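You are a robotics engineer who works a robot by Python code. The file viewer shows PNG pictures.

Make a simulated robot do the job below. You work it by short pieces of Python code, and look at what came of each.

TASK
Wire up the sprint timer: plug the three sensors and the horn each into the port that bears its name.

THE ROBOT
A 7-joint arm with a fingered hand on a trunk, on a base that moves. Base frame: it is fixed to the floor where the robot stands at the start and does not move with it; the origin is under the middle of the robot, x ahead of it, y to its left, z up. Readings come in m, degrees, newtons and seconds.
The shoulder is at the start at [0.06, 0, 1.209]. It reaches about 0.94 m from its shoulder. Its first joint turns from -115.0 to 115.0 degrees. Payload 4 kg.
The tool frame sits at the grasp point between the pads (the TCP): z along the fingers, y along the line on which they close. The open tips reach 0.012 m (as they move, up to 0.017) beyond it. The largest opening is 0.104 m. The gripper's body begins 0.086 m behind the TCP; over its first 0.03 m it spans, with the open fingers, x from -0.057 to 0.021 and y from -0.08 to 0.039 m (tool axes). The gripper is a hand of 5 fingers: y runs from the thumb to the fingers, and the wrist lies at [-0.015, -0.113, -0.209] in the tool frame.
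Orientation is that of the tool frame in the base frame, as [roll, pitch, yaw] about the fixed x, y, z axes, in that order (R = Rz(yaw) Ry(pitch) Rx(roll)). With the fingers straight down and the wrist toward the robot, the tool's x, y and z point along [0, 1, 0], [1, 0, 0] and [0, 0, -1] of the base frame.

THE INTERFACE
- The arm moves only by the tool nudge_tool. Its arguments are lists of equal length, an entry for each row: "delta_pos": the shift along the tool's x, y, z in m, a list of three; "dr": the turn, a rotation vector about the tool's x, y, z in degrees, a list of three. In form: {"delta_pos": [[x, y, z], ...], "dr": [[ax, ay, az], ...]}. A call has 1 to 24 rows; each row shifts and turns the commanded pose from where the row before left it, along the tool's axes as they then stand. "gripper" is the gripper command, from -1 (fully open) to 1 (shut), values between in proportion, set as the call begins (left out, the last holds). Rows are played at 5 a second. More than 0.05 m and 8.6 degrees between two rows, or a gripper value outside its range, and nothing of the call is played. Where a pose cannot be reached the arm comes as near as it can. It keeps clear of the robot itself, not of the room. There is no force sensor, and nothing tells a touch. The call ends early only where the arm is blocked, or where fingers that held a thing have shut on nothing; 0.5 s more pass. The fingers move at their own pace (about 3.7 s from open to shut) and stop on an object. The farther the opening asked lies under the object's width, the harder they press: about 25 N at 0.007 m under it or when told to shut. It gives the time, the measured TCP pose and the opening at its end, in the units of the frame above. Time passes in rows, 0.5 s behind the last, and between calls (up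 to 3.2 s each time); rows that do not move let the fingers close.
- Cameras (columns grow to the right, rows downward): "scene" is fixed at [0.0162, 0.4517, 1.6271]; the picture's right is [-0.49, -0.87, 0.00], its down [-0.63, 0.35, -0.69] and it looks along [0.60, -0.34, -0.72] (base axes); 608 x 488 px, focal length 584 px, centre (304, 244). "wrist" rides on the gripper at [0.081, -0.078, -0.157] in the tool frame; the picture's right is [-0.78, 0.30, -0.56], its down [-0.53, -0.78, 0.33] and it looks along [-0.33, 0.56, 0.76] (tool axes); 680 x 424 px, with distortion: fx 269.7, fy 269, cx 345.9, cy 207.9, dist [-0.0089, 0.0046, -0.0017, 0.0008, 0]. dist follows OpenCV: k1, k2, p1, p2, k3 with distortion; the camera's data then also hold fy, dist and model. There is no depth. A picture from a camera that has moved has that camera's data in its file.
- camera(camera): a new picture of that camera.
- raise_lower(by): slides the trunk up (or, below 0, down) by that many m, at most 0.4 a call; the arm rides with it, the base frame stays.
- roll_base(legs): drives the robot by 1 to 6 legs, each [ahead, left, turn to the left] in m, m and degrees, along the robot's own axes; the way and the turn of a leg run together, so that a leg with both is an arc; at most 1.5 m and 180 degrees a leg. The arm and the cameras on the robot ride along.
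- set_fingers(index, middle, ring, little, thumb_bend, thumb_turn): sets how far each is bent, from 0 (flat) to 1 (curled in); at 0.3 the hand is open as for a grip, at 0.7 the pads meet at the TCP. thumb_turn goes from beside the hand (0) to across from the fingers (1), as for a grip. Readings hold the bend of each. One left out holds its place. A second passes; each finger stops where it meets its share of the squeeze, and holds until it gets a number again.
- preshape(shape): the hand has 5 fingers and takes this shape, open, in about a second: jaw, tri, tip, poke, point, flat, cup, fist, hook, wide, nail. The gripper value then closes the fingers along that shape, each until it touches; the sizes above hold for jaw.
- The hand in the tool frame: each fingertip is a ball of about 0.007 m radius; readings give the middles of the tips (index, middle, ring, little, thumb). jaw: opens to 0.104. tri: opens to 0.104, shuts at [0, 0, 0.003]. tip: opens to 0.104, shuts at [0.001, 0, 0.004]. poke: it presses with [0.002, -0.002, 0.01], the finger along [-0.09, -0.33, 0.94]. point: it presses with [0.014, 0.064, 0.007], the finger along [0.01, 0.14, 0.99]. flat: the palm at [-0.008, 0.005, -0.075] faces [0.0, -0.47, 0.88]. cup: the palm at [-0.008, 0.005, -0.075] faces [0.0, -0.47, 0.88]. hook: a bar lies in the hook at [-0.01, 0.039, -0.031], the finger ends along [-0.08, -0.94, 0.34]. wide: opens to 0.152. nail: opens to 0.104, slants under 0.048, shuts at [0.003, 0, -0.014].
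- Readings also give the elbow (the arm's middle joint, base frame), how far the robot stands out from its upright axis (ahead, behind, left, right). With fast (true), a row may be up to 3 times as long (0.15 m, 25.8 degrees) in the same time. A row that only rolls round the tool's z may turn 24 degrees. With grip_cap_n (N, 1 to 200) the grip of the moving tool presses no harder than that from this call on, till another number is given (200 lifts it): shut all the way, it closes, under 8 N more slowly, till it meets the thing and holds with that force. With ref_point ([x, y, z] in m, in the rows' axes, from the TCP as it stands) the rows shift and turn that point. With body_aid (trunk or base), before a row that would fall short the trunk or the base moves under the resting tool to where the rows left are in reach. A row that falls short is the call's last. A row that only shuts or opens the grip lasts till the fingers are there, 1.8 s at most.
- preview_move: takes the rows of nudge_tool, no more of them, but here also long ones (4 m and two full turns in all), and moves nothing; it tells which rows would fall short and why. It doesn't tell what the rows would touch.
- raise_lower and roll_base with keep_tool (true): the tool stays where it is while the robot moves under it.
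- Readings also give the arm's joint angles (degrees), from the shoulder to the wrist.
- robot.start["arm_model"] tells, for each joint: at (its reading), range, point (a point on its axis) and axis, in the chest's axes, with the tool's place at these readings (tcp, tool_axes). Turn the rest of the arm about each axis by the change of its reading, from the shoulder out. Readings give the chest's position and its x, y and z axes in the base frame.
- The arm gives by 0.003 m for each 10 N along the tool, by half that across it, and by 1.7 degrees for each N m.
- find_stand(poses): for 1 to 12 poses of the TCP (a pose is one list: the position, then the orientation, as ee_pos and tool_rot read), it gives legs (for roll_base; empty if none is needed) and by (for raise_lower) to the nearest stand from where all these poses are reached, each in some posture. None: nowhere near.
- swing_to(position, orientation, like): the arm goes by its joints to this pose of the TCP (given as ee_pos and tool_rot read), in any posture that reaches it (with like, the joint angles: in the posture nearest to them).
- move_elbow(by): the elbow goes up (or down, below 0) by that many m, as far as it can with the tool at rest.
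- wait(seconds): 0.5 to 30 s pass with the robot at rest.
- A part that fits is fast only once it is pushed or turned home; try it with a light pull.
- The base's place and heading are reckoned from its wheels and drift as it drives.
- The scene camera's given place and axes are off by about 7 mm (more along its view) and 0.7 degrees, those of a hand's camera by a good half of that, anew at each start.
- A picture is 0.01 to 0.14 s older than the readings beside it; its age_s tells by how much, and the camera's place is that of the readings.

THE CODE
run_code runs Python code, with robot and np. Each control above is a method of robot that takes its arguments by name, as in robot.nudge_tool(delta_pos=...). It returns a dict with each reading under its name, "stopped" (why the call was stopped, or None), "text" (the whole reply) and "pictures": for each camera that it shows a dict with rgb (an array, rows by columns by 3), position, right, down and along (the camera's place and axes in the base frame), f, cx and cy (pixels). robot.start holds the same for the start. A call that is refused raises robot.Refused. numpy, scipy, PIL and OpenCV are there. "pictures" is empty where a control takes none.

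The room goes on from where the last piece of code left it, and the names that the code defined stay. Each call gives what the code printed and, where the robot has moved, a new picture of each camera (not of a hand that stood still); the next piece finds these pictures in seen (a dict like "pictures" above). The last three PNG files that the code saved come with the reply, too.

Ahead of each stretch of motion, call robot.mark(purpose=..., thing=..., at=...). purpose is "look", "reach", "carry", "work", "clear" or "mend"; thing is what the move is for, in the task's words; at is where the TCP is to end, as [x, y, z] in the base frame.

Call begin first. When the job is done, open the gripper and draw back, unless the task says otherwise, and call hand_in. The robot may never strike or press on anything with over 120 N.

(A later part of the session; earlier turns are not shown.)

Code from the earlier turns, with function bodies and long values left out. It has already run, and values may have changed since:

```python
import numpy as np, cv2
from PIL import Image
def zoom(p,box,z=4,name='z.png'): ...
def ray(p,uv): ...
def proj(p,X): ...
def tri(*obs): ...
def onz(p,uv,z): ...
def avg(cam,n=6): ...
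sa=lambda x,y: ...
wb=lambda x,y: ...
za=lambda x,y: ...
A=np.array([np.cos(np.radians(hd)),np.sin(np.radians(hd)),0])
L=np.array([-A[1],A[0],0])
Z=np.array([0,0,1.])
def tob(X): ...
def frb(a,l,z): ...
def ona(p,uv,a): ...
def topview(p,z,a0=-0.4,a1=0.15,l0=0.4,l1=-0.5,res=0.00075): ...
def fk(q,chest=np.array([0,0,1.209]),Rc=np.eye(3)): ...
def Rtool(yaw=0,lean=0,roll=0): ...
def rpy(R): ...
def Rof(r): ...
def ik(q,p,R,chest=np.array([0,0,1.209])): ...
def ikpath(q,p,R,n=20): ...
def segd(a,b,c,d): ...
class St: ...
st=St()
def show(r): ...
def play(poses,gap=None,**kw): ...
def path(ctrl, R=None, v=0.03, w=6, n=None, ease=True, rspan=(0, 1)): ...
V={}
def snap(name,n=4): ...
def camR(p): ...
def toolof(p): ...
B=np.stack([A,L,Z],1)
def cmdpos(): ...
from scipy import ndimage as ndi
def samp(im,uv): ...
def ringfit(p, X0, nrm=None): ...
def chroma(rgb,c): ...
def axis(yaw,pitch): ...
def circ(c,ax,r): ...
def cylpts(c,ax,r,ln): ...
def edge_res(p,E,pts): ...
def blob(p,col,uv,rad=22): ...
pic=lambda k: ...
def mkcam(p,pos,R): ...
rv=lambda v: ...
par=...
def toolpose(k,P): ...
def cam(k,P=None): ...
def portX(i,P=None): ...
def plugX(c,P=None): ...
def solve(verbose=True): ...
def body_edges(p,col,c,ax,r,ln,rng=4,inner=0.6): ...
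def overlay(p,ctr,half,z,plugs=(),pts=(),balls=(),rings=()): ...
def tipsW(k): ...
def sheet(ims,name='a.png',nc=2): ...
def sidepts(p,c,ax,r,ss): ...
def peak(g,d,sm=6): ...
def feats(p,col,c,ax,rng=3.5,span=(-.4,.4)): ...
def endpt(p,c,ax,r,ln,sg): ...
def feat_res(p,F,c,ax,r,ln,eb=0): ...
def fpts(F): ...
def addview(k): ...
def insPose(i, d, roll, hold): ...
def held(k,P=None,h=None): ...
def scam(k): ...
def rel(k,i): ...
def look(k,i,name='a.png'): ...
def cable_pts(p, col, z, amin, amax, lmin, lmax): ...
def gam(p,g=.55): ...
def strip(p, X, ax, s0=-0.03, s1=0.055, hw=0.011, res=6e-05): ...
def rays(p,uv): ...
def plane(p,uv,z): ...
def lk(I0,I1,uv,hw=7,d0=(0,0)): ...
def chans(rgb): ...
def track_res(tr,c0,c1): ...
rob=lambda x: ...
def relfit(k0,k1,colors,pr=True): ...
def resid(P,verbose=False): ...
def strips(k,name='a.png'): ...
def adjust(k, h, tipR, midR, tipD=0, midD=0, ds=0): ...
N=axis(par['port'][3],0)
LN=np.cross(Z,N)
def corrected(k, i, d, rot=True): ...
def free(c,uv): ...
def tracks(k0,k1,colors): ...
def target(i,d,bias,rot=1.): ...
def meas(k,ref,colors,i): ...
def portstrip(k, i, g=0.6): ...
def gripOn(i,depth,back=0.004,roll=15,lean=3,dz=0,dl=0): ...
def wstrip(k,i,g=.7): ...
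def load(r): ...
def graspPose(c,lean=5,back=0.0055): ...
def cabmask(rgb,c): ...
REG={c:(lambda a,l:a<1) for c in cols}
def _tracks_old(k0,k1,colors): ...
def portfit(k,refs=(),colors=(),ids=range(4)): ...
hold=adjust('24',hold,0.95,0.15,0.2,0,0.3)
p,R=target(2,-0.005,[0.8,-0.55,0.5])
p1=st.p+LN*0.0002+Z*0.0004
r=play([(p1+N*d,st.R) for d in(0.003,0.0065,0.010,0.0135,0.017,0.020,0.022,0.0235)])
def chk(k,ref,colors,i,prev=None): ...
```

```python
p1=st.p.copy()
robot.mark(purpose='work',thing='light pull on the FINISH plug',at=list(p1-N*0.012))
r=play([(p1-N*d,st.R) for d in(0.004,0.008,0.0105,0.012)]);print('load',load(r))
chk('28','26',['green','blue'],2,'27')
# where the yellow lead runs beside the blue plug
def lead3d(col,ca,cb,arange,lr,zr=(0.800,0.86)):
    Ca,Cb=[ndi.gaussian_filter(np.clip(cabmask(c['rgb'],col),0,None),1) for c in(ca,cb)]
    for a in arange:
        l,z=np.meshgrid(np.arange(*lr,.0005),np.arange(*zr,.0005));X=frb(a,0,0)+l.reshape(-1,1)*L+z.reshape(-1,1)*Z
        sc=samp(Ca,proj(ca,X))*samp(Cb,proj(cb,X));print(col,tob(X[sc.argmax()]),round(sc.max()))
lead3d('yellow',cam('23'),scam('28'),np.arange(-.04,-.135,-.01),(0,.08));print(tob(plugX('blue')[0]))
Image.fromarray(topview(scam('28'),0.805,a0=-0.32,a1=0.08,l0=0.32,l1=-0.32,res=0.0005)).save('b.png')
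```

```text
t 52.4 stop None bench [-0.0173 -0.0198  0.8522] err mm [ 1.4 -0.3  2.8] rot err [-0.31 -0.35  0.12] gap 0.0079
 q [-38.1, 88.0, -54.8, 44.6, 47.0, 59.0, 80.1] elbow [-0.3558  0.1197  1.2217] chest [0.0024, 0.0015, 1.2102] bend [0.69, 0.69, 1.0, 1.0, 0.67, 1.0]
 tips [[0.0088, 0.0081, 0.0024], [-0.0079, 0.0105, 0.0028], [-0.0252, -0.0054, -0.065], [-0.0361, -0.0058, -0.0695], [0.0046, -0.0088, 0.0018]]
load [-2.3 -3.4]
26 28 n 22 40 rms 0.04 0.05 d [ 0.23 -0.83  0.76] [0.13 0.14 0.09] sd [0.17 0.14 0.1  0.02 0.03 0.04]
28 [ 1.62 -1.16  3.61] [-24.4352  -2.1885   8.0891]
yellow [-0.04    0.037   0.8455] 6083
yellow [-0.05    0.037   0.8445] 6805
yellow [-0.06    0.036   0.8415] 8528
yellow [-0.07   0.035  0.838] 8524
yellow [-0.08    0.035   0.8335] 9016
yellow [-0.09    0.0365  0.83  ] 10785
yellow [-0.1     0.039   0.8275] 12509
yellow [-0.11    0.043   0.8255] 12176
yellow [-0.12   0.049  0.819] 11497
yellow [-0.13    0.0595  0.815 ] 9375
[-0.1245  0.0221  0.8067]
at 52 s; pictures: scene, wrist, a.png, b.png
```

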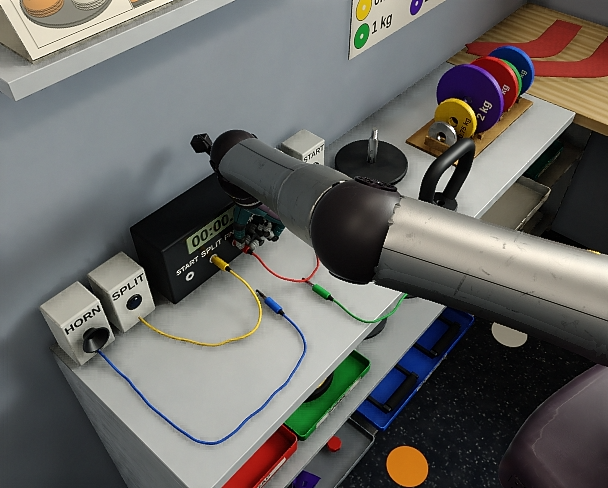

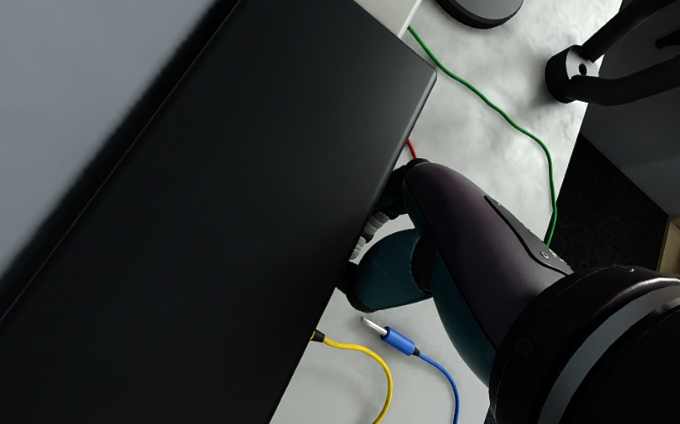

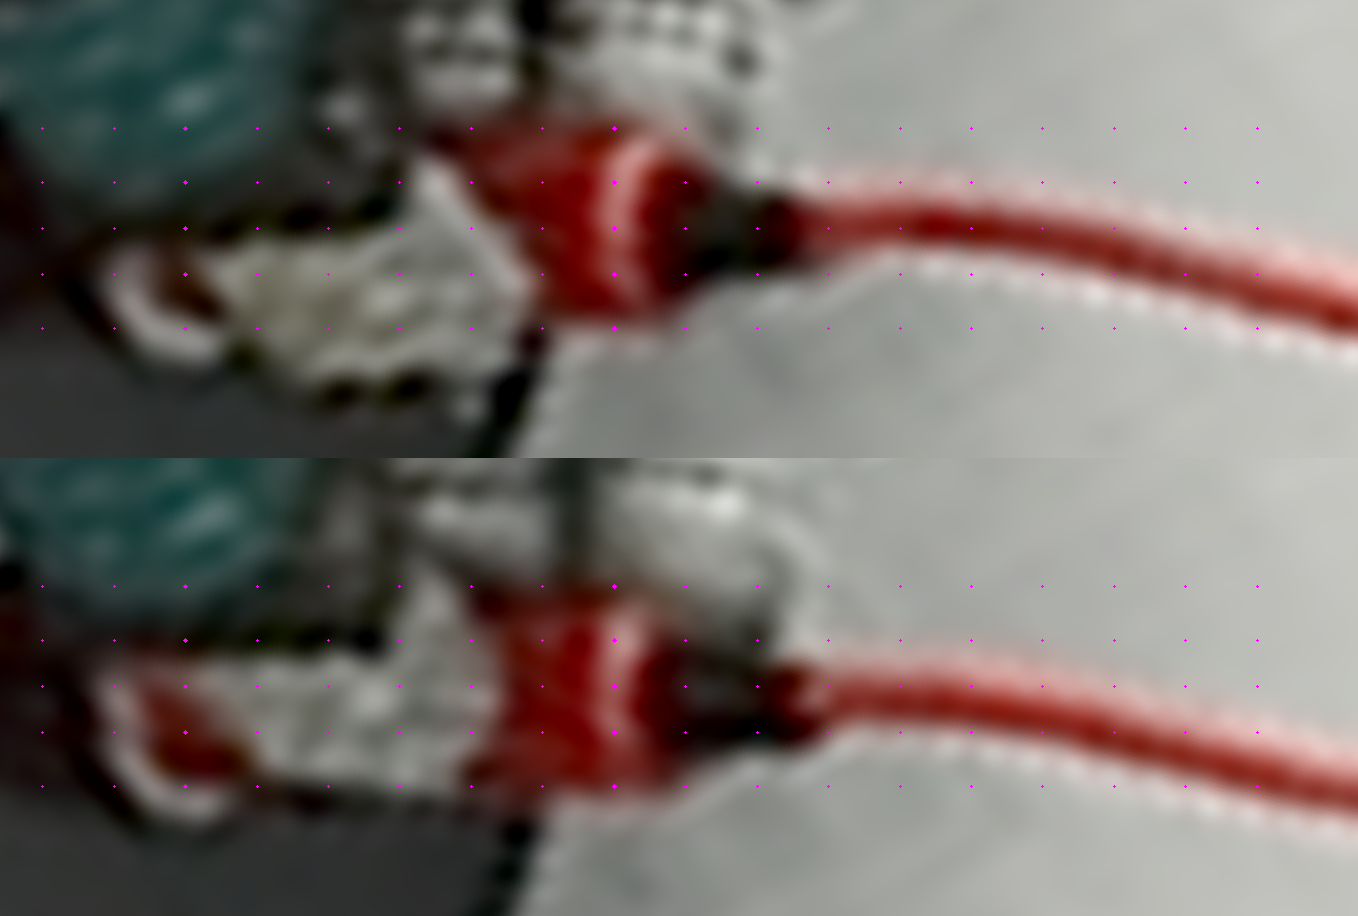

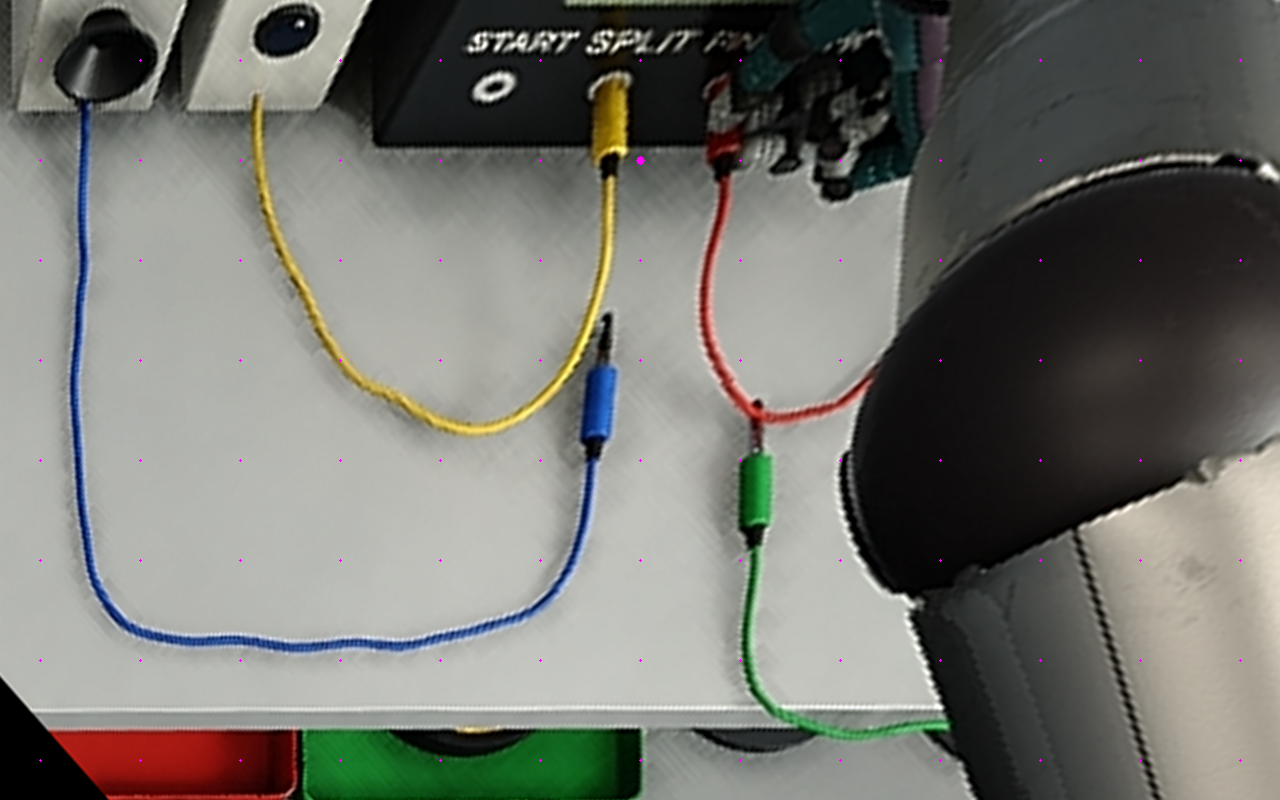

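```python
g,Rg=graspPose('blue')
up=-st.R[:,2]
robot.mark(purpose='clear',thing='plug of the FINISH sensor',at=list(st.p+up*0.02))
r=play([(st.p,st.R)],gap=0.027)
robot.mark(purpose='reach',thing='plug of the horn',at=list(g))
r=play(path([st.p+up*0.055-N*0.01,g+Z*0.10-L*0.008,g+Z*0.026-L*0.002],Rg,n=10,rspan=(0.15,0.9)))
snap('29');addview('29')
X,ax=plugX('blue')
sheet([portstrip('29',2,.8),wstrip('29',2),wstrip('29',1)],'b.png',1)
sheet([overlay(gam(cam('29'),.8),(320,250),75,6,[(X,ax)],balls=tipsW('29'))],nc=1)
```

```text
t 53.9 stop None bench [-0.0182 -0.019   0.8517] err mm [0.5 0.4 2.3] rot err [-0.09  0.04  0.04] gap 0.0274
 q [-38.1, 88.2, -54.7, 44.5, 47.0, 59.2, 80.4] elbow [-0.3605  0.12    1.223 ] chest [0.0024, 0.0018, 1.2101] bend [0.59, 0.59, 0.96, 0.97, 0.59, 1.0]
 tips [[0.0091, 0.0199, 0.0044], [-0.0079, 0.0211, 0.0039], [-0.0244, -0.0065, -0.0558], [-0.0373, -0.0082, -0.0628], [0.0001, -0.0218, 0.0034]]
t 56.4 stop None bench [-0.1286  0.0226  0.8368] err mm [1.7 1.9 0.3] rot err [-0.2   0.02  0.04] gap 0.0274
 q [-65.1, 92.0, -63.0, 69.2, 39.3, 55.5, 96.7] elbow [-0.4434  0.2598  1.1954] chest [0.0015, 0.0031, 1.2096] bend [0.59, 0.59, 0.95, 0.96, 0.59, 1.0]
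 tips [[0.0091, 0.0199, 0.0044], [-0.0079, 0.0211, 0.0039], [-0.0253, -0.0062, -0.0549], [-0.0364, -0.0085, -0.0612], [0.0001, -0.0218, 0.0034]]
at 56 s; pictures: scene, wrist, b.png, a.png
```

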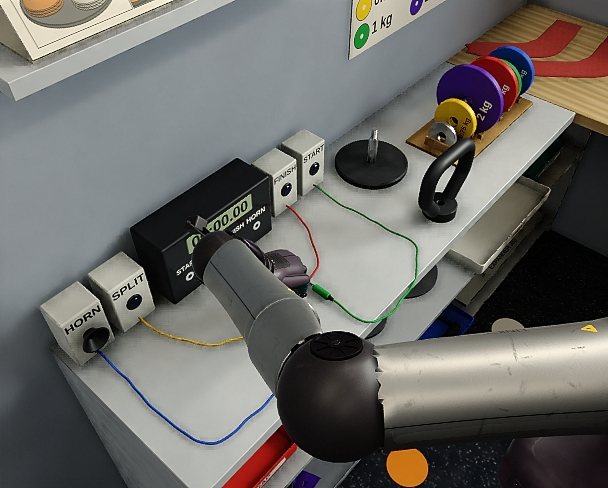

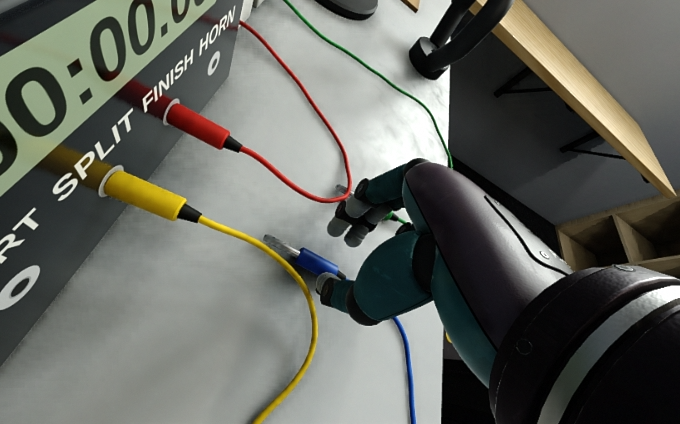

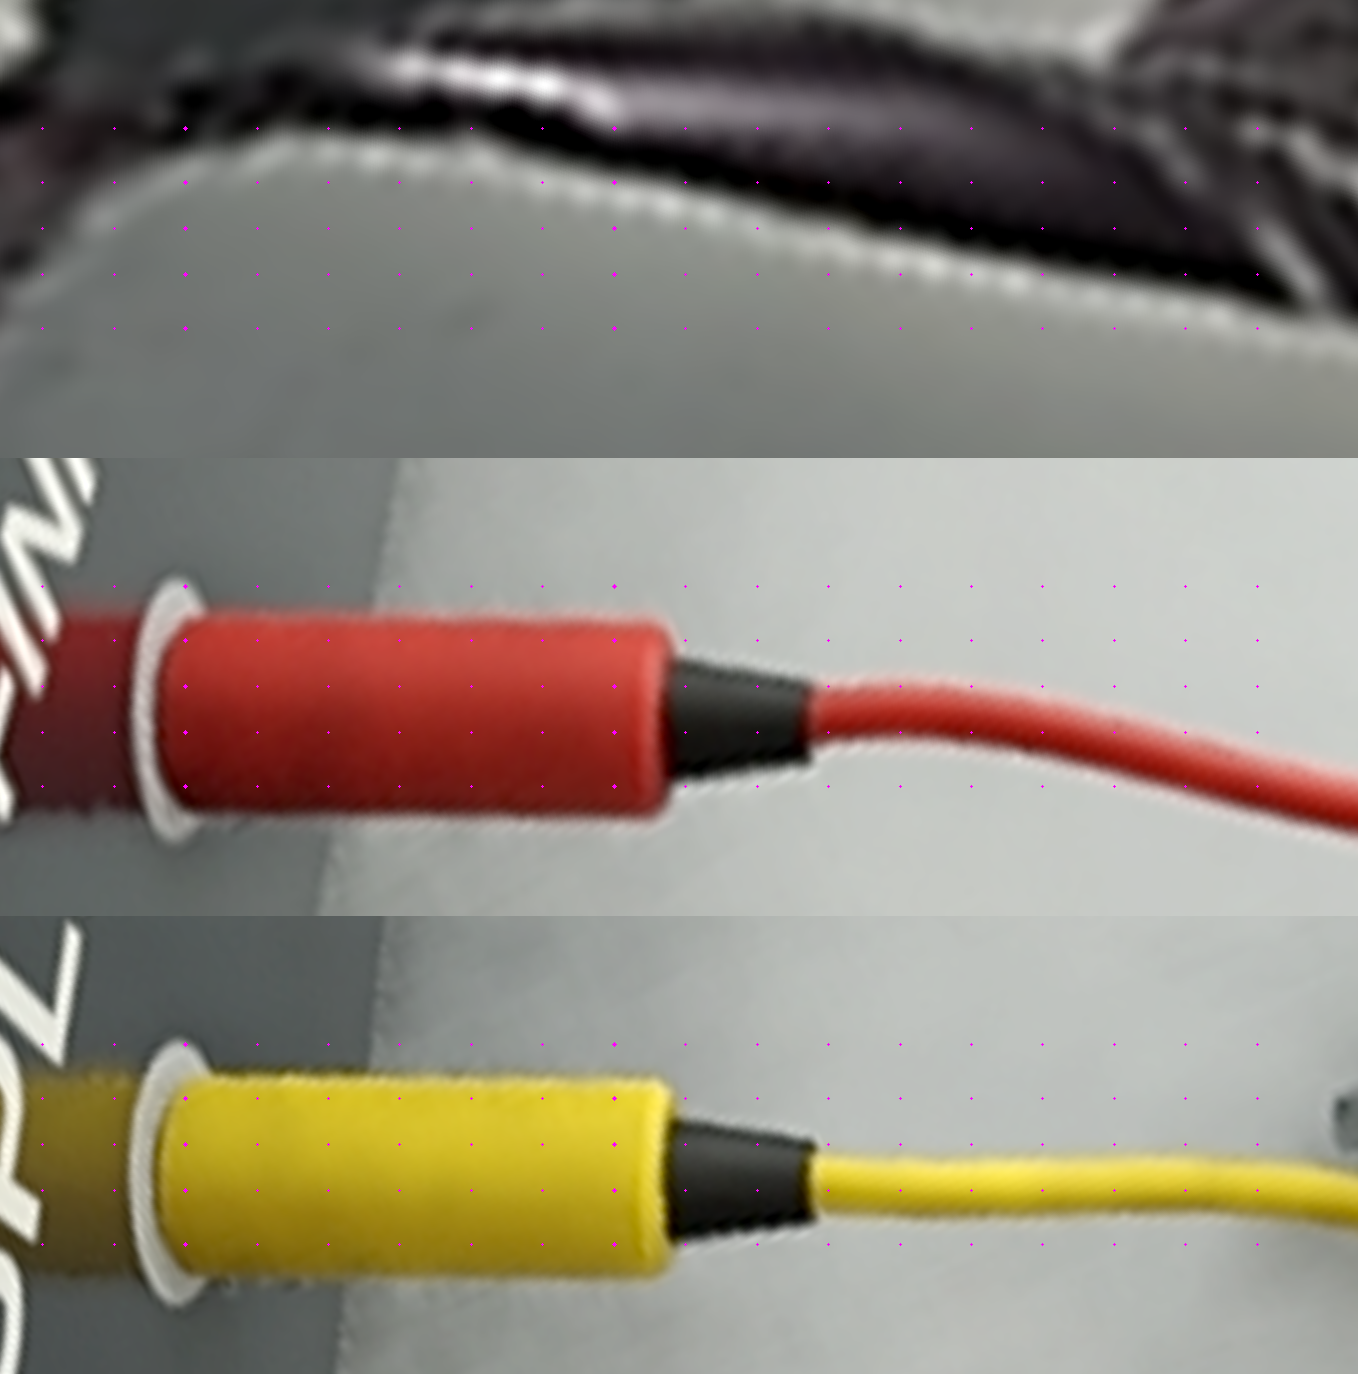

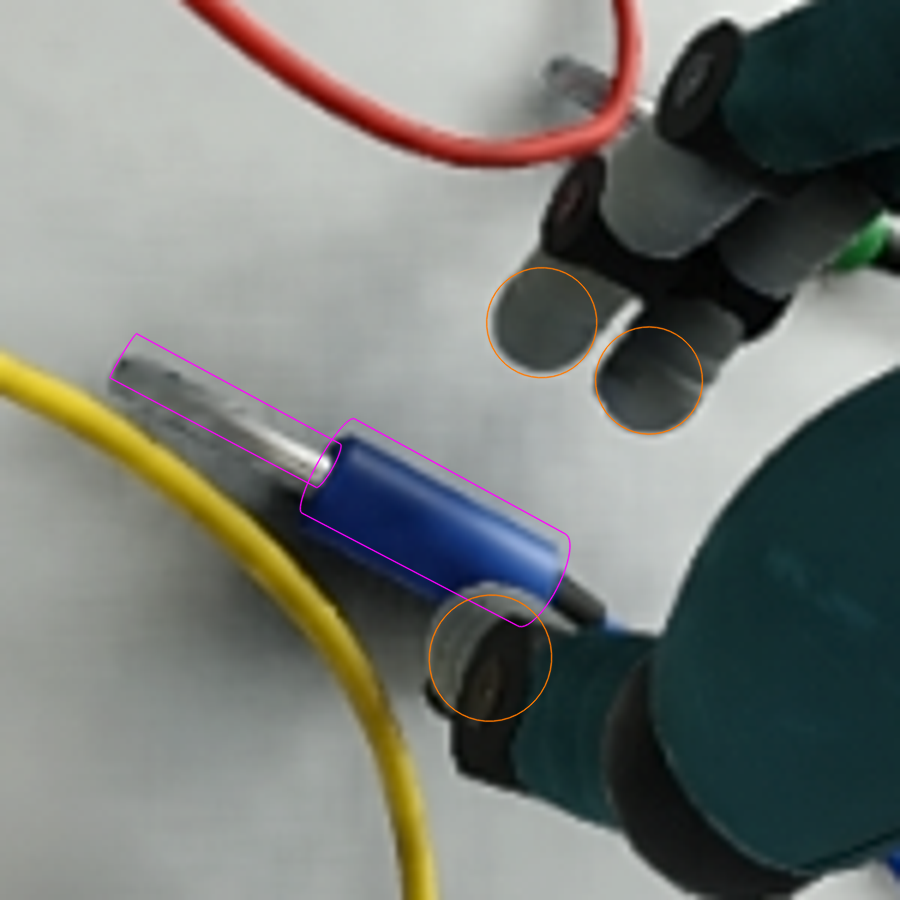

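```python
par['v29'][:3]=-2*L
portfit('29',[],[],[0,3]);portfit('29',['2'],['green'],[0,3]);print((toolpose('29',par)[0]-st.p)@B*1000)
g2=g.copy();g2[2]=0.8098
r=play(path([g2+Z*0.01-L*0.002,g2],Rg,n=5),gap=0.023)
r=play([(st.p,st.R)],gap=0)
snap('30');addview('30');REG['red']=lambda a,l:l<-0.11
relfit('29','30',['green','red'])
t,R=toolpose('30',par);X,ax=plugX('blue');print(tob(t))
hold=dict(c=R.T@(X-t),ax=R.T@ax);print(hold)
sheet([strip(gam(cam(k),.7),X,ax,hw=.009) for k in('29','30')],'a.png',1)
```

```text
d [-0.26 -1.81 -0.02] [-0.01  0.   -0.07] sd [0.42 0.51 0.56 0.12 0.11 0.11]
 ring 0 [ 4.02 -2.87]
 ring 3 [-0.01 -0.02]
d [-0.18 -1.9   0.13] [ 0.04  0.07 -0.09] sd [0.35 0.34 0.43 0.06 0.07 0.06]
 ring 0 [ 4.06 -2.4 ]
 ring 3 [-0.02  0.02]
  ('2', '29') 13 0.14 15 0.12
[1.5483 0.0419 0.4334]
t 57.6 stop None bench [-0.1296  0.0226  0.8128] err mm [ 0.7 -0.1  3. ] rot err [-0.2   0.02  0.04] gap 0.023
 q [-64.3, 94.5, -62.1, 67.1, 39.6, 54.7, 98.6] elbow [-0.4408  0.2554  1.1827] chest [0.0013, 0.0029, 1.2097] bend [0.61, 0.61, 0.95, 0.96, 0.61, 1.0]
 tips [[0.0086, 0.0181, 0.0043], [-0.0074, 0.0187, 0.0041], [-0.0253, -0.0062, -0.0549], [-0.0365, -0.0097, -0.0612], [-0.0006, -0.02, 0.0033]]
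t 59.2 stop None bench [-0.1297  0.0228  0.8114] err mm [0.6 0.1 1.6] rot err [-0.2   0.02  0.04] gap 0.0081
 q [-64.3, 94.5, -62.0, 66.9, 39.5, 54.7, 98.7] elbow [-0.4441  0.2549  1.1802] chest [0.0011, 0.0029, 1.2096] bend [0.67, 0.68, 1.0, 1.0, 0.67, 1.0]
 tips [[0.0075, 0.0111, 0.0042], [-0.0078, 0.0103, 0.0031], [-0.0242, -0.007, -0.062], [-0.036, -0.0079, -0.0676], [0.0003, -0.0115, 0.0028]]
29 30 n 28 23 rms 0.09 0.11 d [ 0.43 -0.71  0.36] [-0.05  0.08 -0.08] sd [0.13 0.35 0.41 0.05 0.03 0.01]
[-0.1293  0.0221  0.8118]
{'c': array([ 0.0043, -0.0005,  0.0054]), 'ax': array([ 0.9963, -0.0007,  0.0859])}
at 59 s; pictures: scene, wrist, b.png, a.png
```

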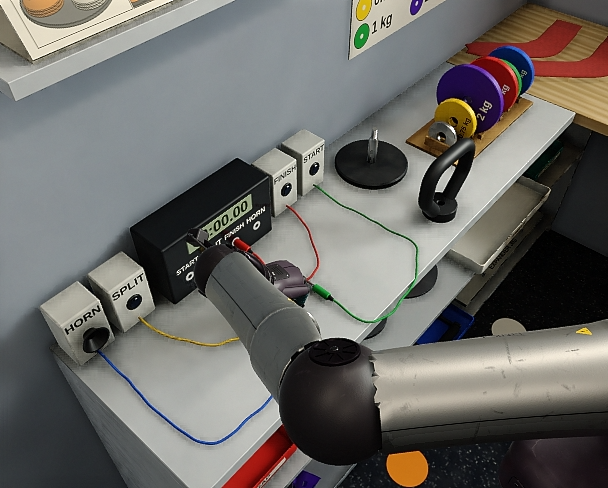

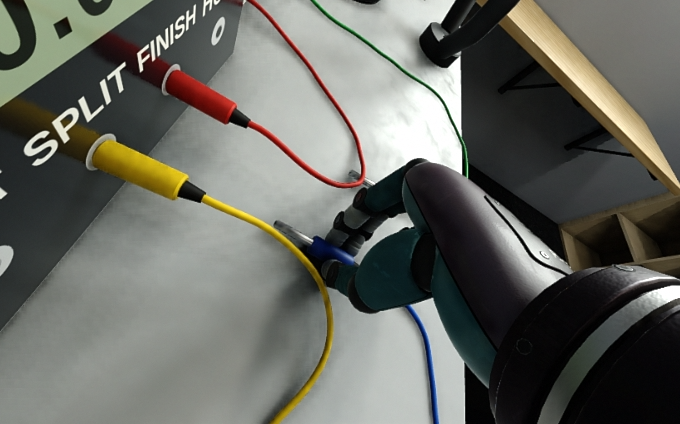

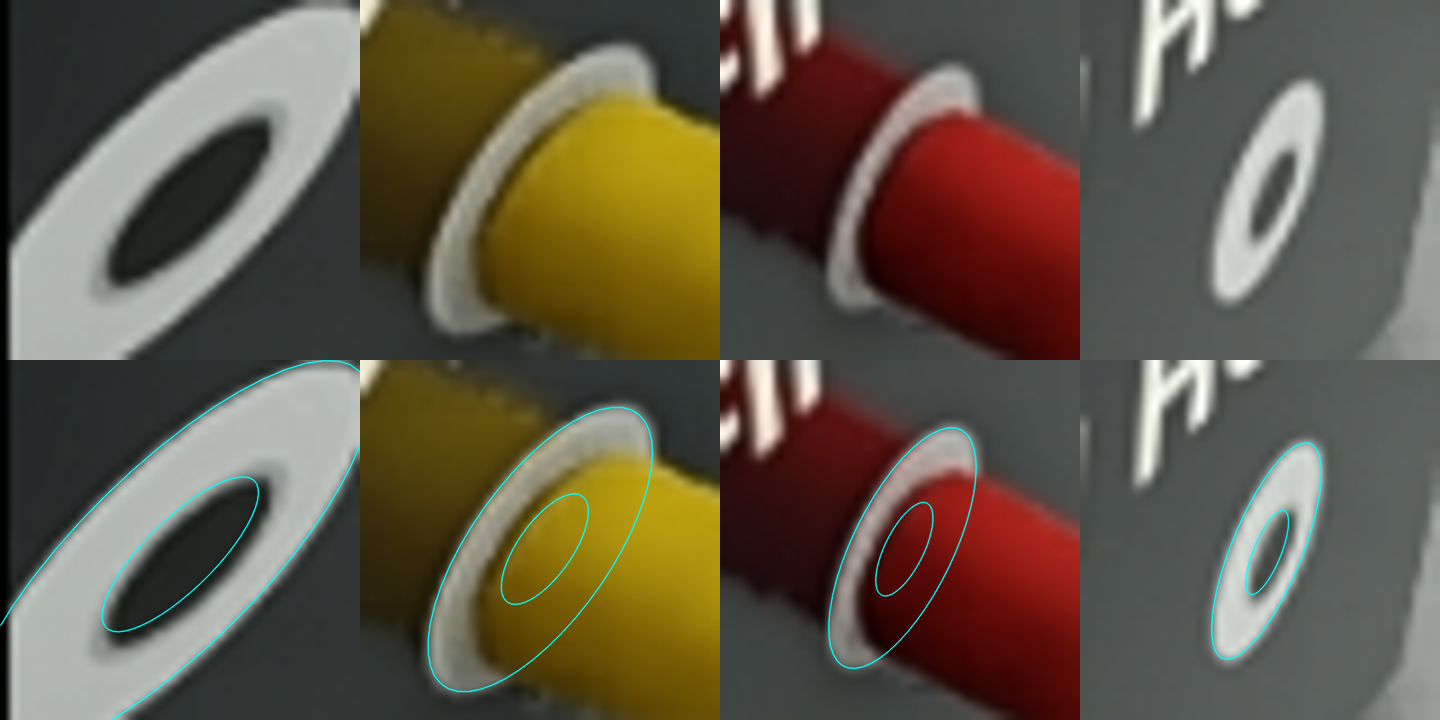

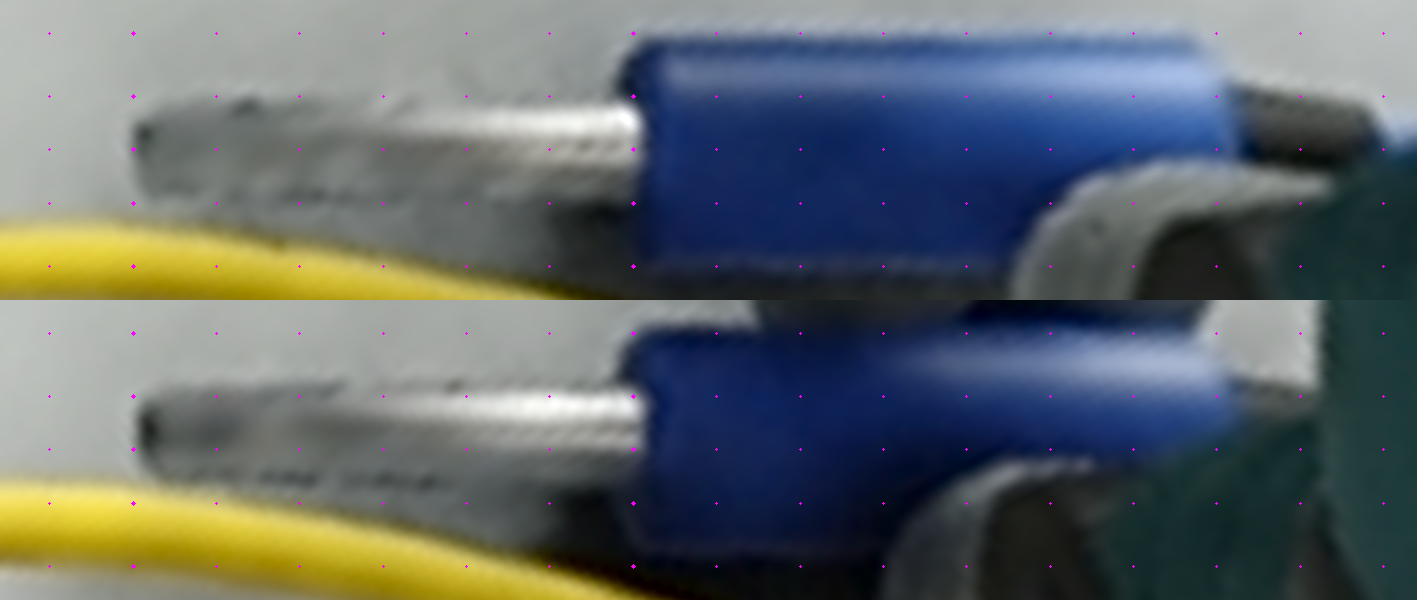

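```python
lying=['green']
hold=adjust('30',hold,1.0,0.6,0,0,0);print(hold)
p,R=insPose(3,0.036,22,hold);print(tob(p))
robot.mark(purpose='carry',thing='plug of the horn',at=list(p))
poses=path([st.p+Z*0.085-L*0.005,p+Z*0.06-A*0.04+L*0.01,p-A*0.02+Z*0.003,p],R,n=13,rspan=(0.2,0.9))
print(np.array([tob(q) for q,_ in poses]))
r=play(poses)
snap('31',8);addview('31')
portfit('31',['23','24'],['green'],[3]);rel('31',3);strips('31')
```

```text
{'c': array([0.0043, 0.    , 0.0052]), 'ax': array([0.9966, 0.007 , 0.0824])}
[-0.0802 -0.0756  0.8493]
[[-0.1303  0.0221  0.8168]
 [-0.1302  0.0204  0.8269]
 [-0.1298  0.0168  0.8391]
 [-0.1289  0.0105  0.8523]
 [-0.1273  0.0008  0.8651]
 [-0.1247 -0.0123  0.8755]
 [-0.1207 -0.0279  0.8813]
 [-0.1153 -0.0439  0.8812]
 [-0.1086 -0.0575  0.8758]
 [-0.1014 -0.0671  0.8674]
 [-0.0939 -0.0726  0.8587]
 [-0.0866 -0.0751  0.8521]
 [-0.0802 -0.0756  0.8493]]
t 62.3 stop None bench [-0.0801 -0.0761  0.8485] err mm [ 0.1 -0.6 -0.8] rot err [-0.27  0.14 -0.04] gap 0.008
 q [-38.8, 80.8, -49.5, 64.8, 47.3, 47.9, 65.4] elbow [-0.3633  0.1218  1.2644] chest [0.0019, 0.0018, 1.2079] bend [0.67, 0.68, 1.0, 1.0, 0.67, 1.0]
 tips [[0.0075, 0.0111, 0.0042], [-0.0078, 0.0103, 0.0031], [-0.0259, -0.0049, -0.065], [-0.0373, -0.0057, -0.0699], [0.0003, -0.0115, 0.0028]]
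d [0.02 0.69 0.42] [0.12 0.03 0.11] sd [0.12 0.15 0.25 0.05 0.04 0.02]
 ring 3 [-0.09  0.59]
  ('23', '31') 18 0.13 18 0.08
  ('24', '31') 17 0.09 24 0.18
31 tip-port mm (a,l,z) [-35.91   0.19  -0.58] yaw,pitch [ 0.07 -0.17]
at 62 s; pictures: scene, wrist, b.png, a.png
```

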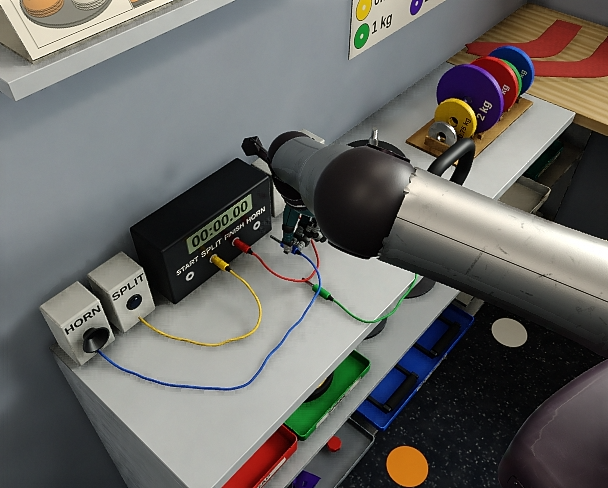

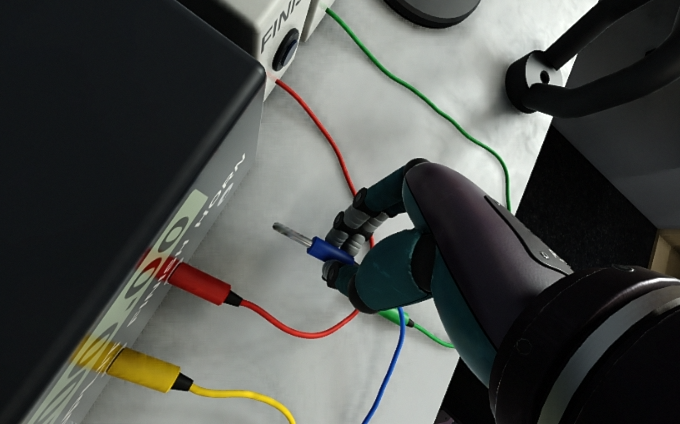

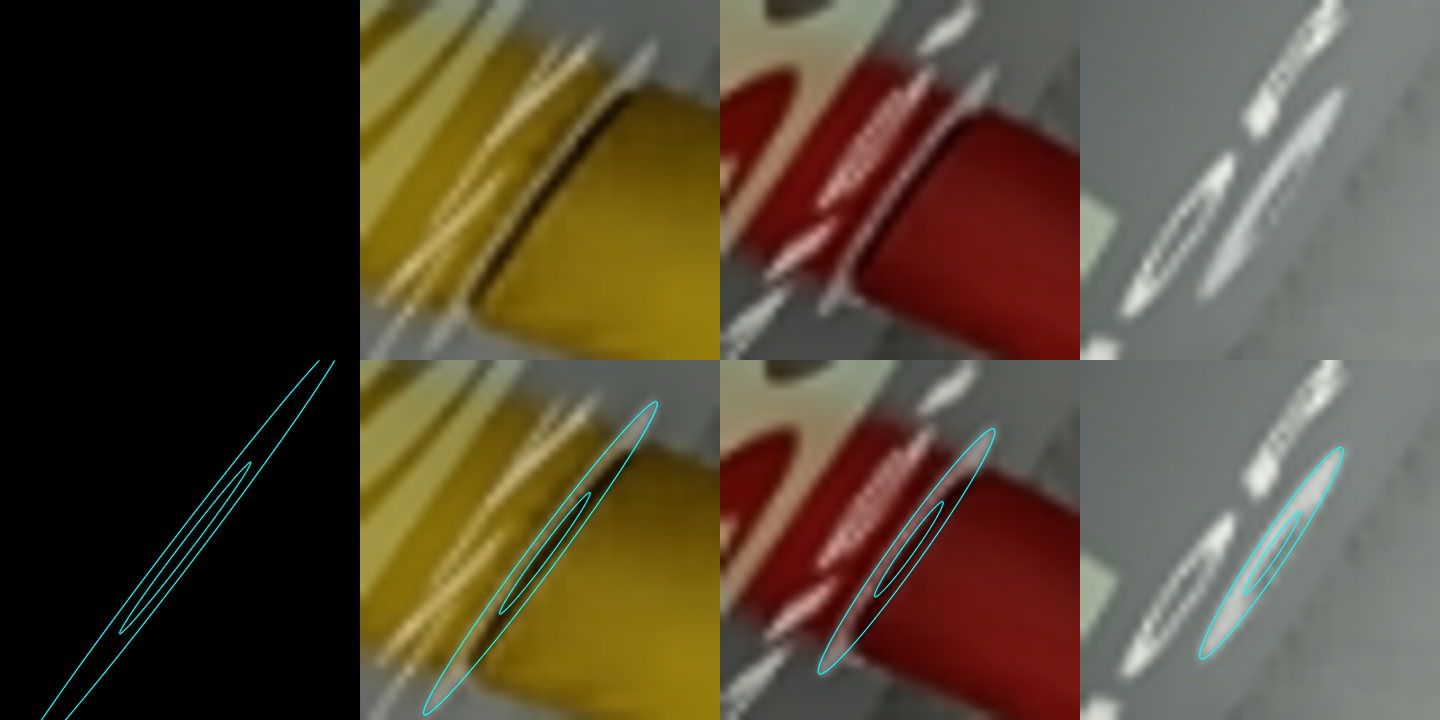

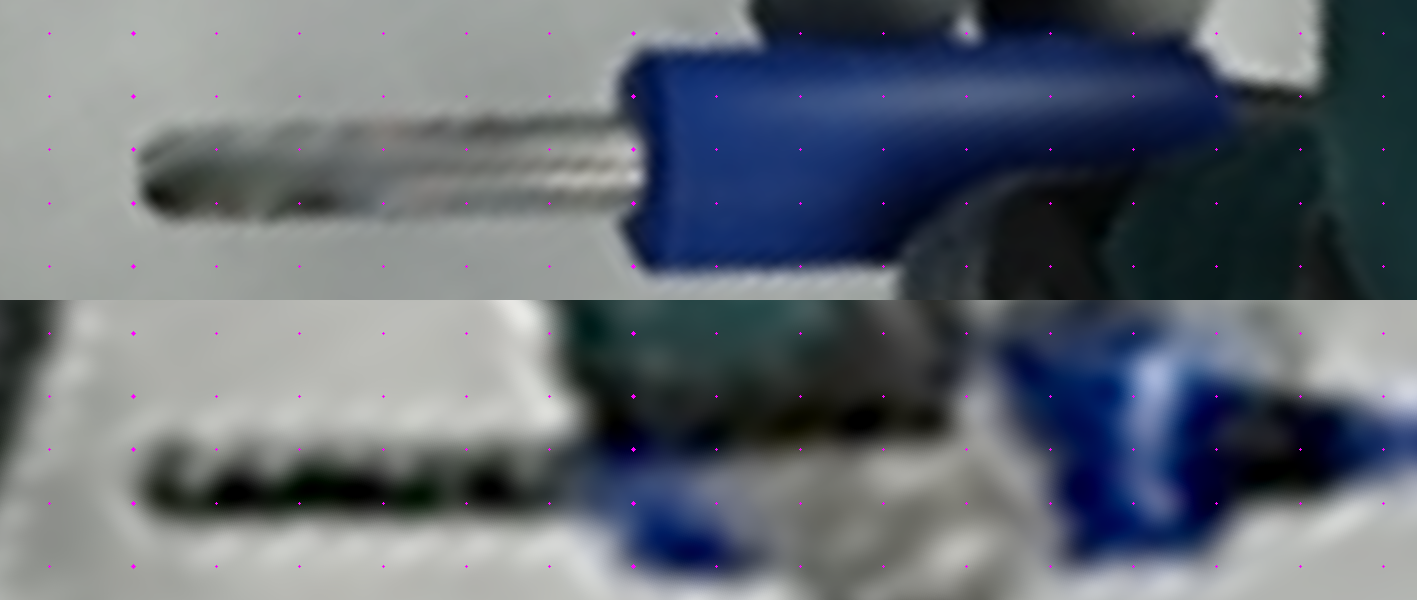

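```python
hold=adjust('31',hold,-1.45,-0.3,0.7,0.4,-0.4);rel('31',3)
p,R=target(3,0.0025,[0.8,-0.55,0.4]);print((p-st.p)@B*1000)
robot.mark(purpose='carry',thing='plug of the horn',at=list(p))
r=play([(p-N*d,R) for d in(0.026,0.018,0.011,0.006,0.0025,0)])
REG['red']=lambda a,l:(l<-0.11)&(a>-0.07)
meas('32','31',['green'],3);
relfit('31','32',['green','red']);rel('32',3);
```

```text
31 tip-port mm (a,l,z) [-36.46   1.59  -1.34] yaw,pitch [ 1.45 -0.6 ]
[33.1442  0.5071 -0.0214]
t 63.9 stop None bench [-0.0467 -0.0742  0.851 ] err mm [0.3 0.8 1.7] rot err [ 0.02  0.16 -0.14] gap 0.0074
 q [-36.0, 84.7, -52.1, 54.1, 47.5, 53.6, 71.0] elbow [-0.3534  0.1064  1.2408] chest [0.0029, 0.0011, 1.2085] bend [0.67, 0.68, 1.0, 1.0, 0.67, 1.0]
 tips [[0.0075, 0.0111, 0.0042], [-0.0069, 0.0116, 0.0024], [-0.0259, -0.0049, -0.065], [-0.0373, -0.0057, -0.0699], [0.0003, -0.0115, 0.0028]]
31 32 n 19 41 rms 0.03 0.07 d [ 0.48 -0.53 -0.06] [0.09 0.06 0.1 ] sd [0.3  0.27 0.26 0.03 0.05 0.05]
32 tip-port mm (a,l,z) [-2.53  0.83  1.03] yaw,pitch [-0.04 -0.22]
true-cmd [0.78 0.31 1.63]
31 32 n 21 41 rms 0.03 0.08 d [ 0.55 -0.47  0.02] [0.09 0.06 0.11] sd [0.27 0.13 0.15 0.02 0.05 0.05]
32 tip-port mm (a,l,z) [-2.47  0.9   1.11] yaw,pitch [-0.03 -0.22]
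at 64 s; pictures: scene, wrist, a.png
```

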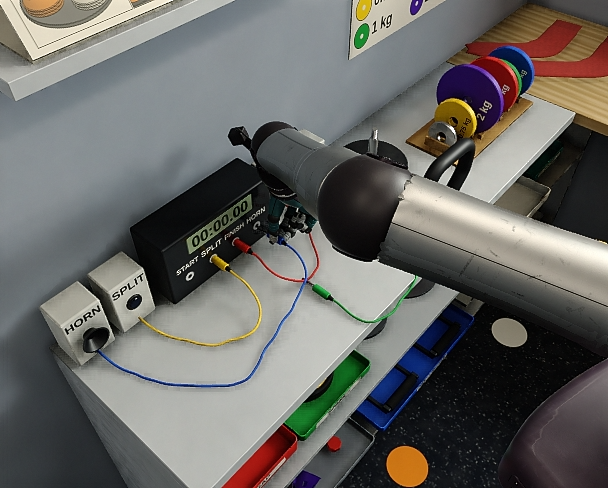

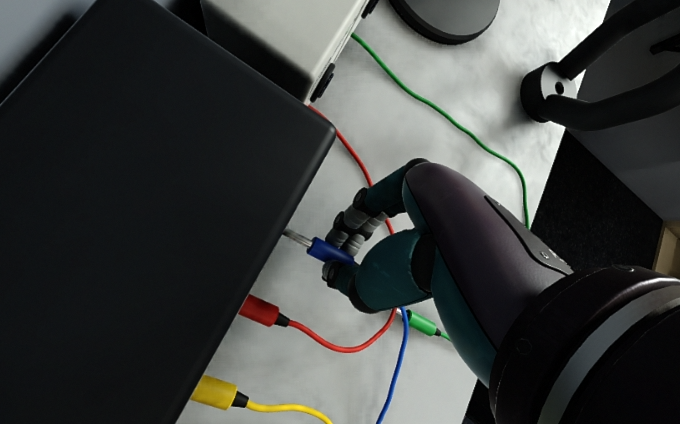

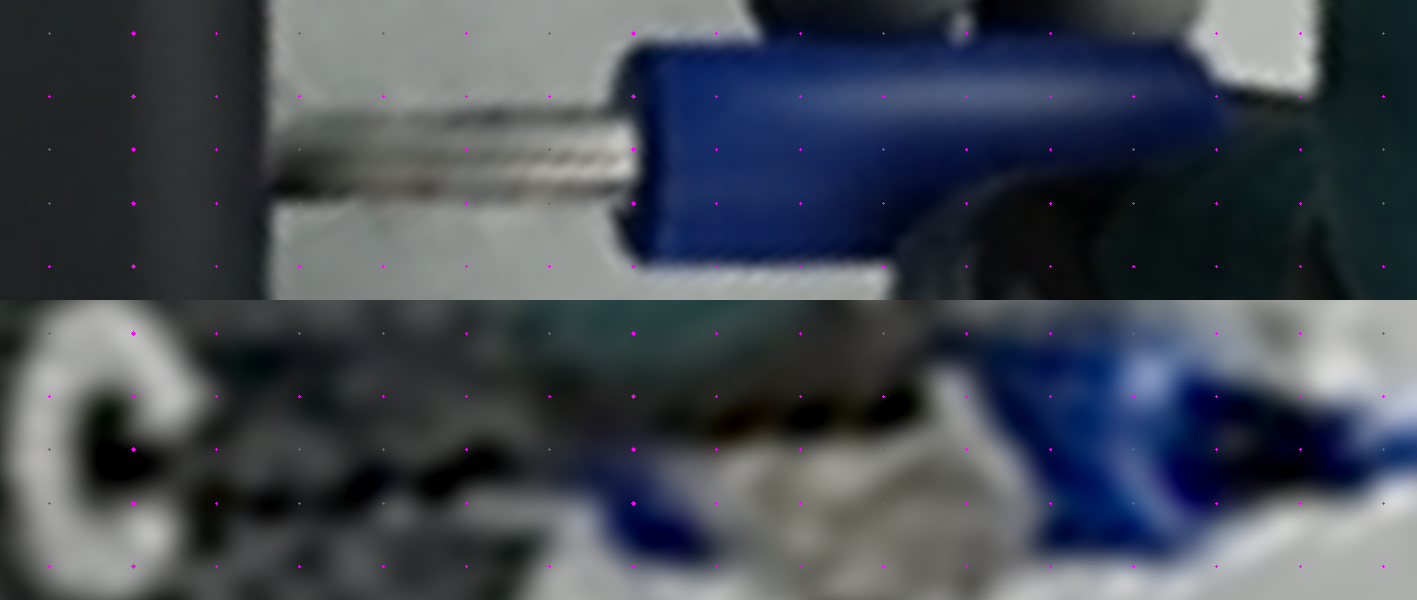

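```python
hold=adjust('32',hold,-0.45,-0.1,0,0,0)
p1=st.p-LN*0.0011-Z*0.0008
robot.mark(purpose='work',thing='plug of the horn into the HORN port',at=list(p1+N*0.034))
r=play([(p1+N*d,st.R) for d in(0.0007,0.0018)]);print('load',load(r))
e=meas('33','31',['green','red'],3)
if np.hypot(e[1],e[2])<0.8:
    p1=st.p-(LN*e[1]+Z*e[2])*0.0006
    r=play([(p1+N*d,st.R) for d in(0.0015,0.0035,0.006)]);print('load',load(r))
    e=meas('34','31',['green','red'],3)
```

```text
t 64.4 stop None bench [-0.045 -0.077  0.849] err mm [ 0.3 -0.8  0.5] rot err [ 0.02  0.16 -0.14] gap 0.0074
 q [-35.7, 85.0, -52.1, 53.6, 47.4, 53.7, 71.1] elbow [-0.3565  0.1044  1.2387] chest [0.0029, 0.0011, 1.2085] bend [0.67, 0.68, 1.0, 1.0, 0.67, 1.0]
 tips [[0.0075, 0.0111, 0.0042], [-0.0069, 0.0116, 0.0024], [-0.0259, -0.0049, -0.065], [-0.0373, -0.0057, -0.0699], [0.0003, -0.0115, 0.0028]]
load [ 0.5 -4.4]
31 33 n 21 38 rms 0.04 0.07 d [0.16 1.26 1.33] [0.09 0.1  0.06] sd [0.29 0.13 0.16 0.02 0.05 0.05]
33 tip-port mm (a,l,z) [-1.1   0.27  0.38] yaw,pitch [ 0.35 -0.27]
true-cmd [0.42 0.43 1.82]
t 65.5 stop None bench [-0.0385 -0.0771  0.8499] err mm [ 0.7 -0.8  1.6] rot err [ 0.02  0.16 -0.14] gap 0.002
 q [-34.8, 85.7, -52.3, 51.2, 47.0, 54.7, 72.1] elbow [-0.3517  0.0994  1.2375] chest [0.0028, 0.0011, 1.2085] bend [0.7, 0.72, 1.0, 1.0, 0.75, 1.0]
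 tips [[0.0084, 0.0071, 0.0037], [-0.0095, 0.0024, -0.0007], [-0.0245, -0.0061, -0.0628], [-0.0362, -0.007, -0.0683], [0.0, 0.0036, -0.0023]]
load [ 0.5 -4.4]
31 34 n 18 29 rms 0.04 0.07 d [0.35 0.35 0.23] [0.04 0.05 0.08] sd [0.36 0.32 0.31 0.03 0.06 0.06]
34 tip-port mm (a,l,z) [ 5.54 -0.77  0.21] yaw,pitch [ 0.37 -0.23]
true-cmd [ 1.06 -0.46  1.84]
at 66 s; pictures: scene, wrist, a.png
```

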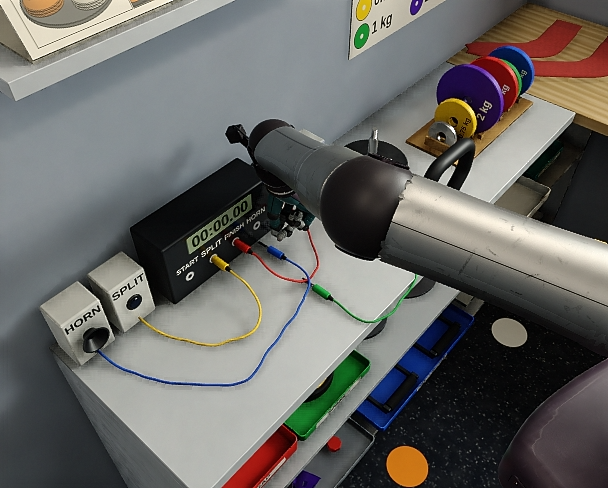

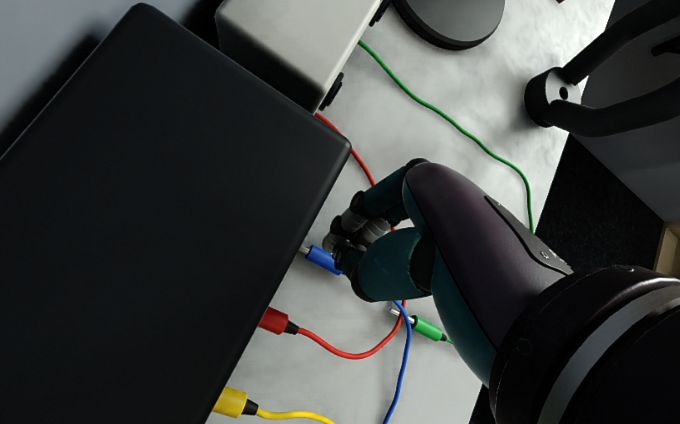

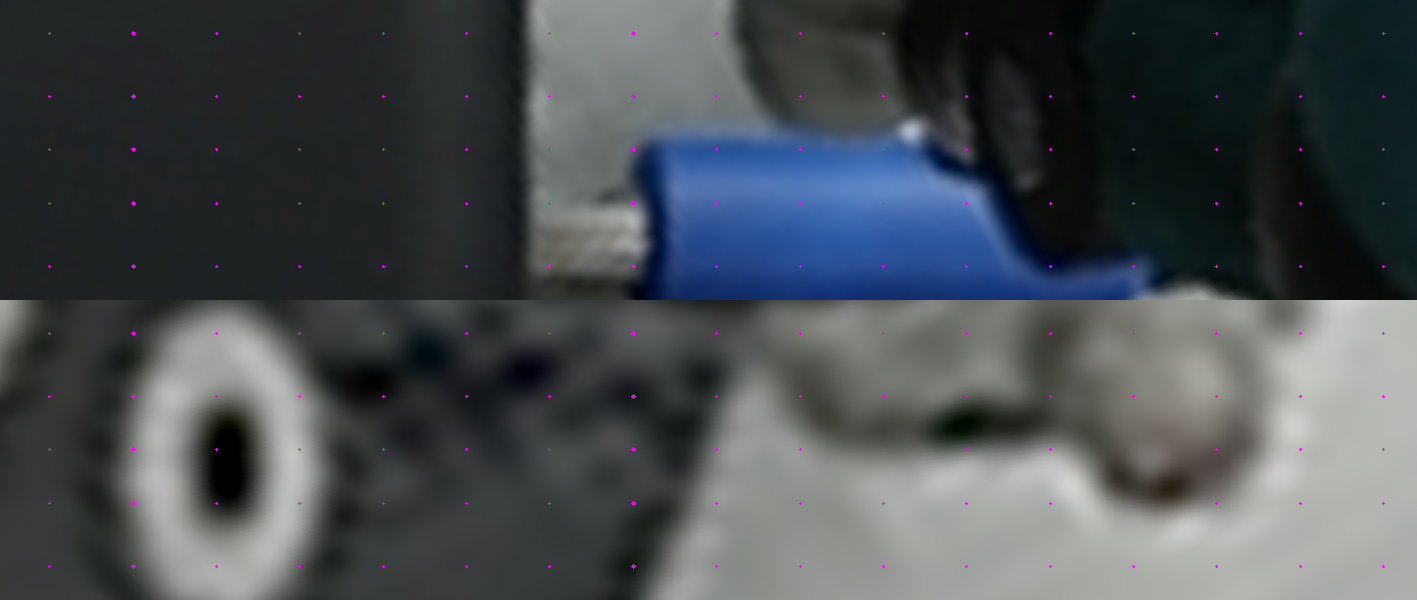

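```python
strips('33','a.png')
u=blob(scam('34'),'blue',(274,251),12);print(u,tob(onz(cam('s'),u,.8068)))
Image.fromarray(topview(scam('34'),0.8068,a0=-0.22,a1=0.04,l0=0.08,l1=-0.2,res=0.00025)).save('b.png')
Image.fromarray(topview(cam('34'),0.8068,a0=-0.22,a1=0.04,l0=0.08,l1=-0.2,res=0.00025)).save('c.png')
print(st.r['text'])
```

```text
[275.236  251.3146] [-0.0402 -0.0728  0.8068]
clock: 65.5
ee_pos: [0.7027, 0.1406, 0.8499]
tool_rot: [-157.9, -4.8, 17.3]
finger_gap: 0.002
shape: tri
bend: [0.7, 0.72, 1.0, 1.0, 0.75, 1.0]
fingertips: [[0.0084, 0.0071, 0.0037], [-0.0095, 0.0024, -0.0007], [-0.0245, -0.0061, -0.0628], [-0.0362, -0.007, -0.0683], [0.0, 0.0036, -0.0023]]
joint angles: [-34.8, 85.7, -52.3, 51.2, 47.0, 54.7, 72.1]
elbow: [0.348, 0.1993, 1.2375]
joints allow a turn about the tool's z of: [30.0, -160.0]
trunk travel left (down, up): [-0.789, 0.201]
robot x, y, heading: [-0.0019, 0.002, -0.0]
stands out: [0.741, 0.276, 0.282, 0.276]
chest position: [0.0028, 0.0011, 1.2085]
chest axes: [[1.0, 0.0, -0.0022], [0.0, 1.0, -0.0015], [0.0022, 0.0015, 1.0]]
at 66 s; pictures: a.png, b.png, c.png
```

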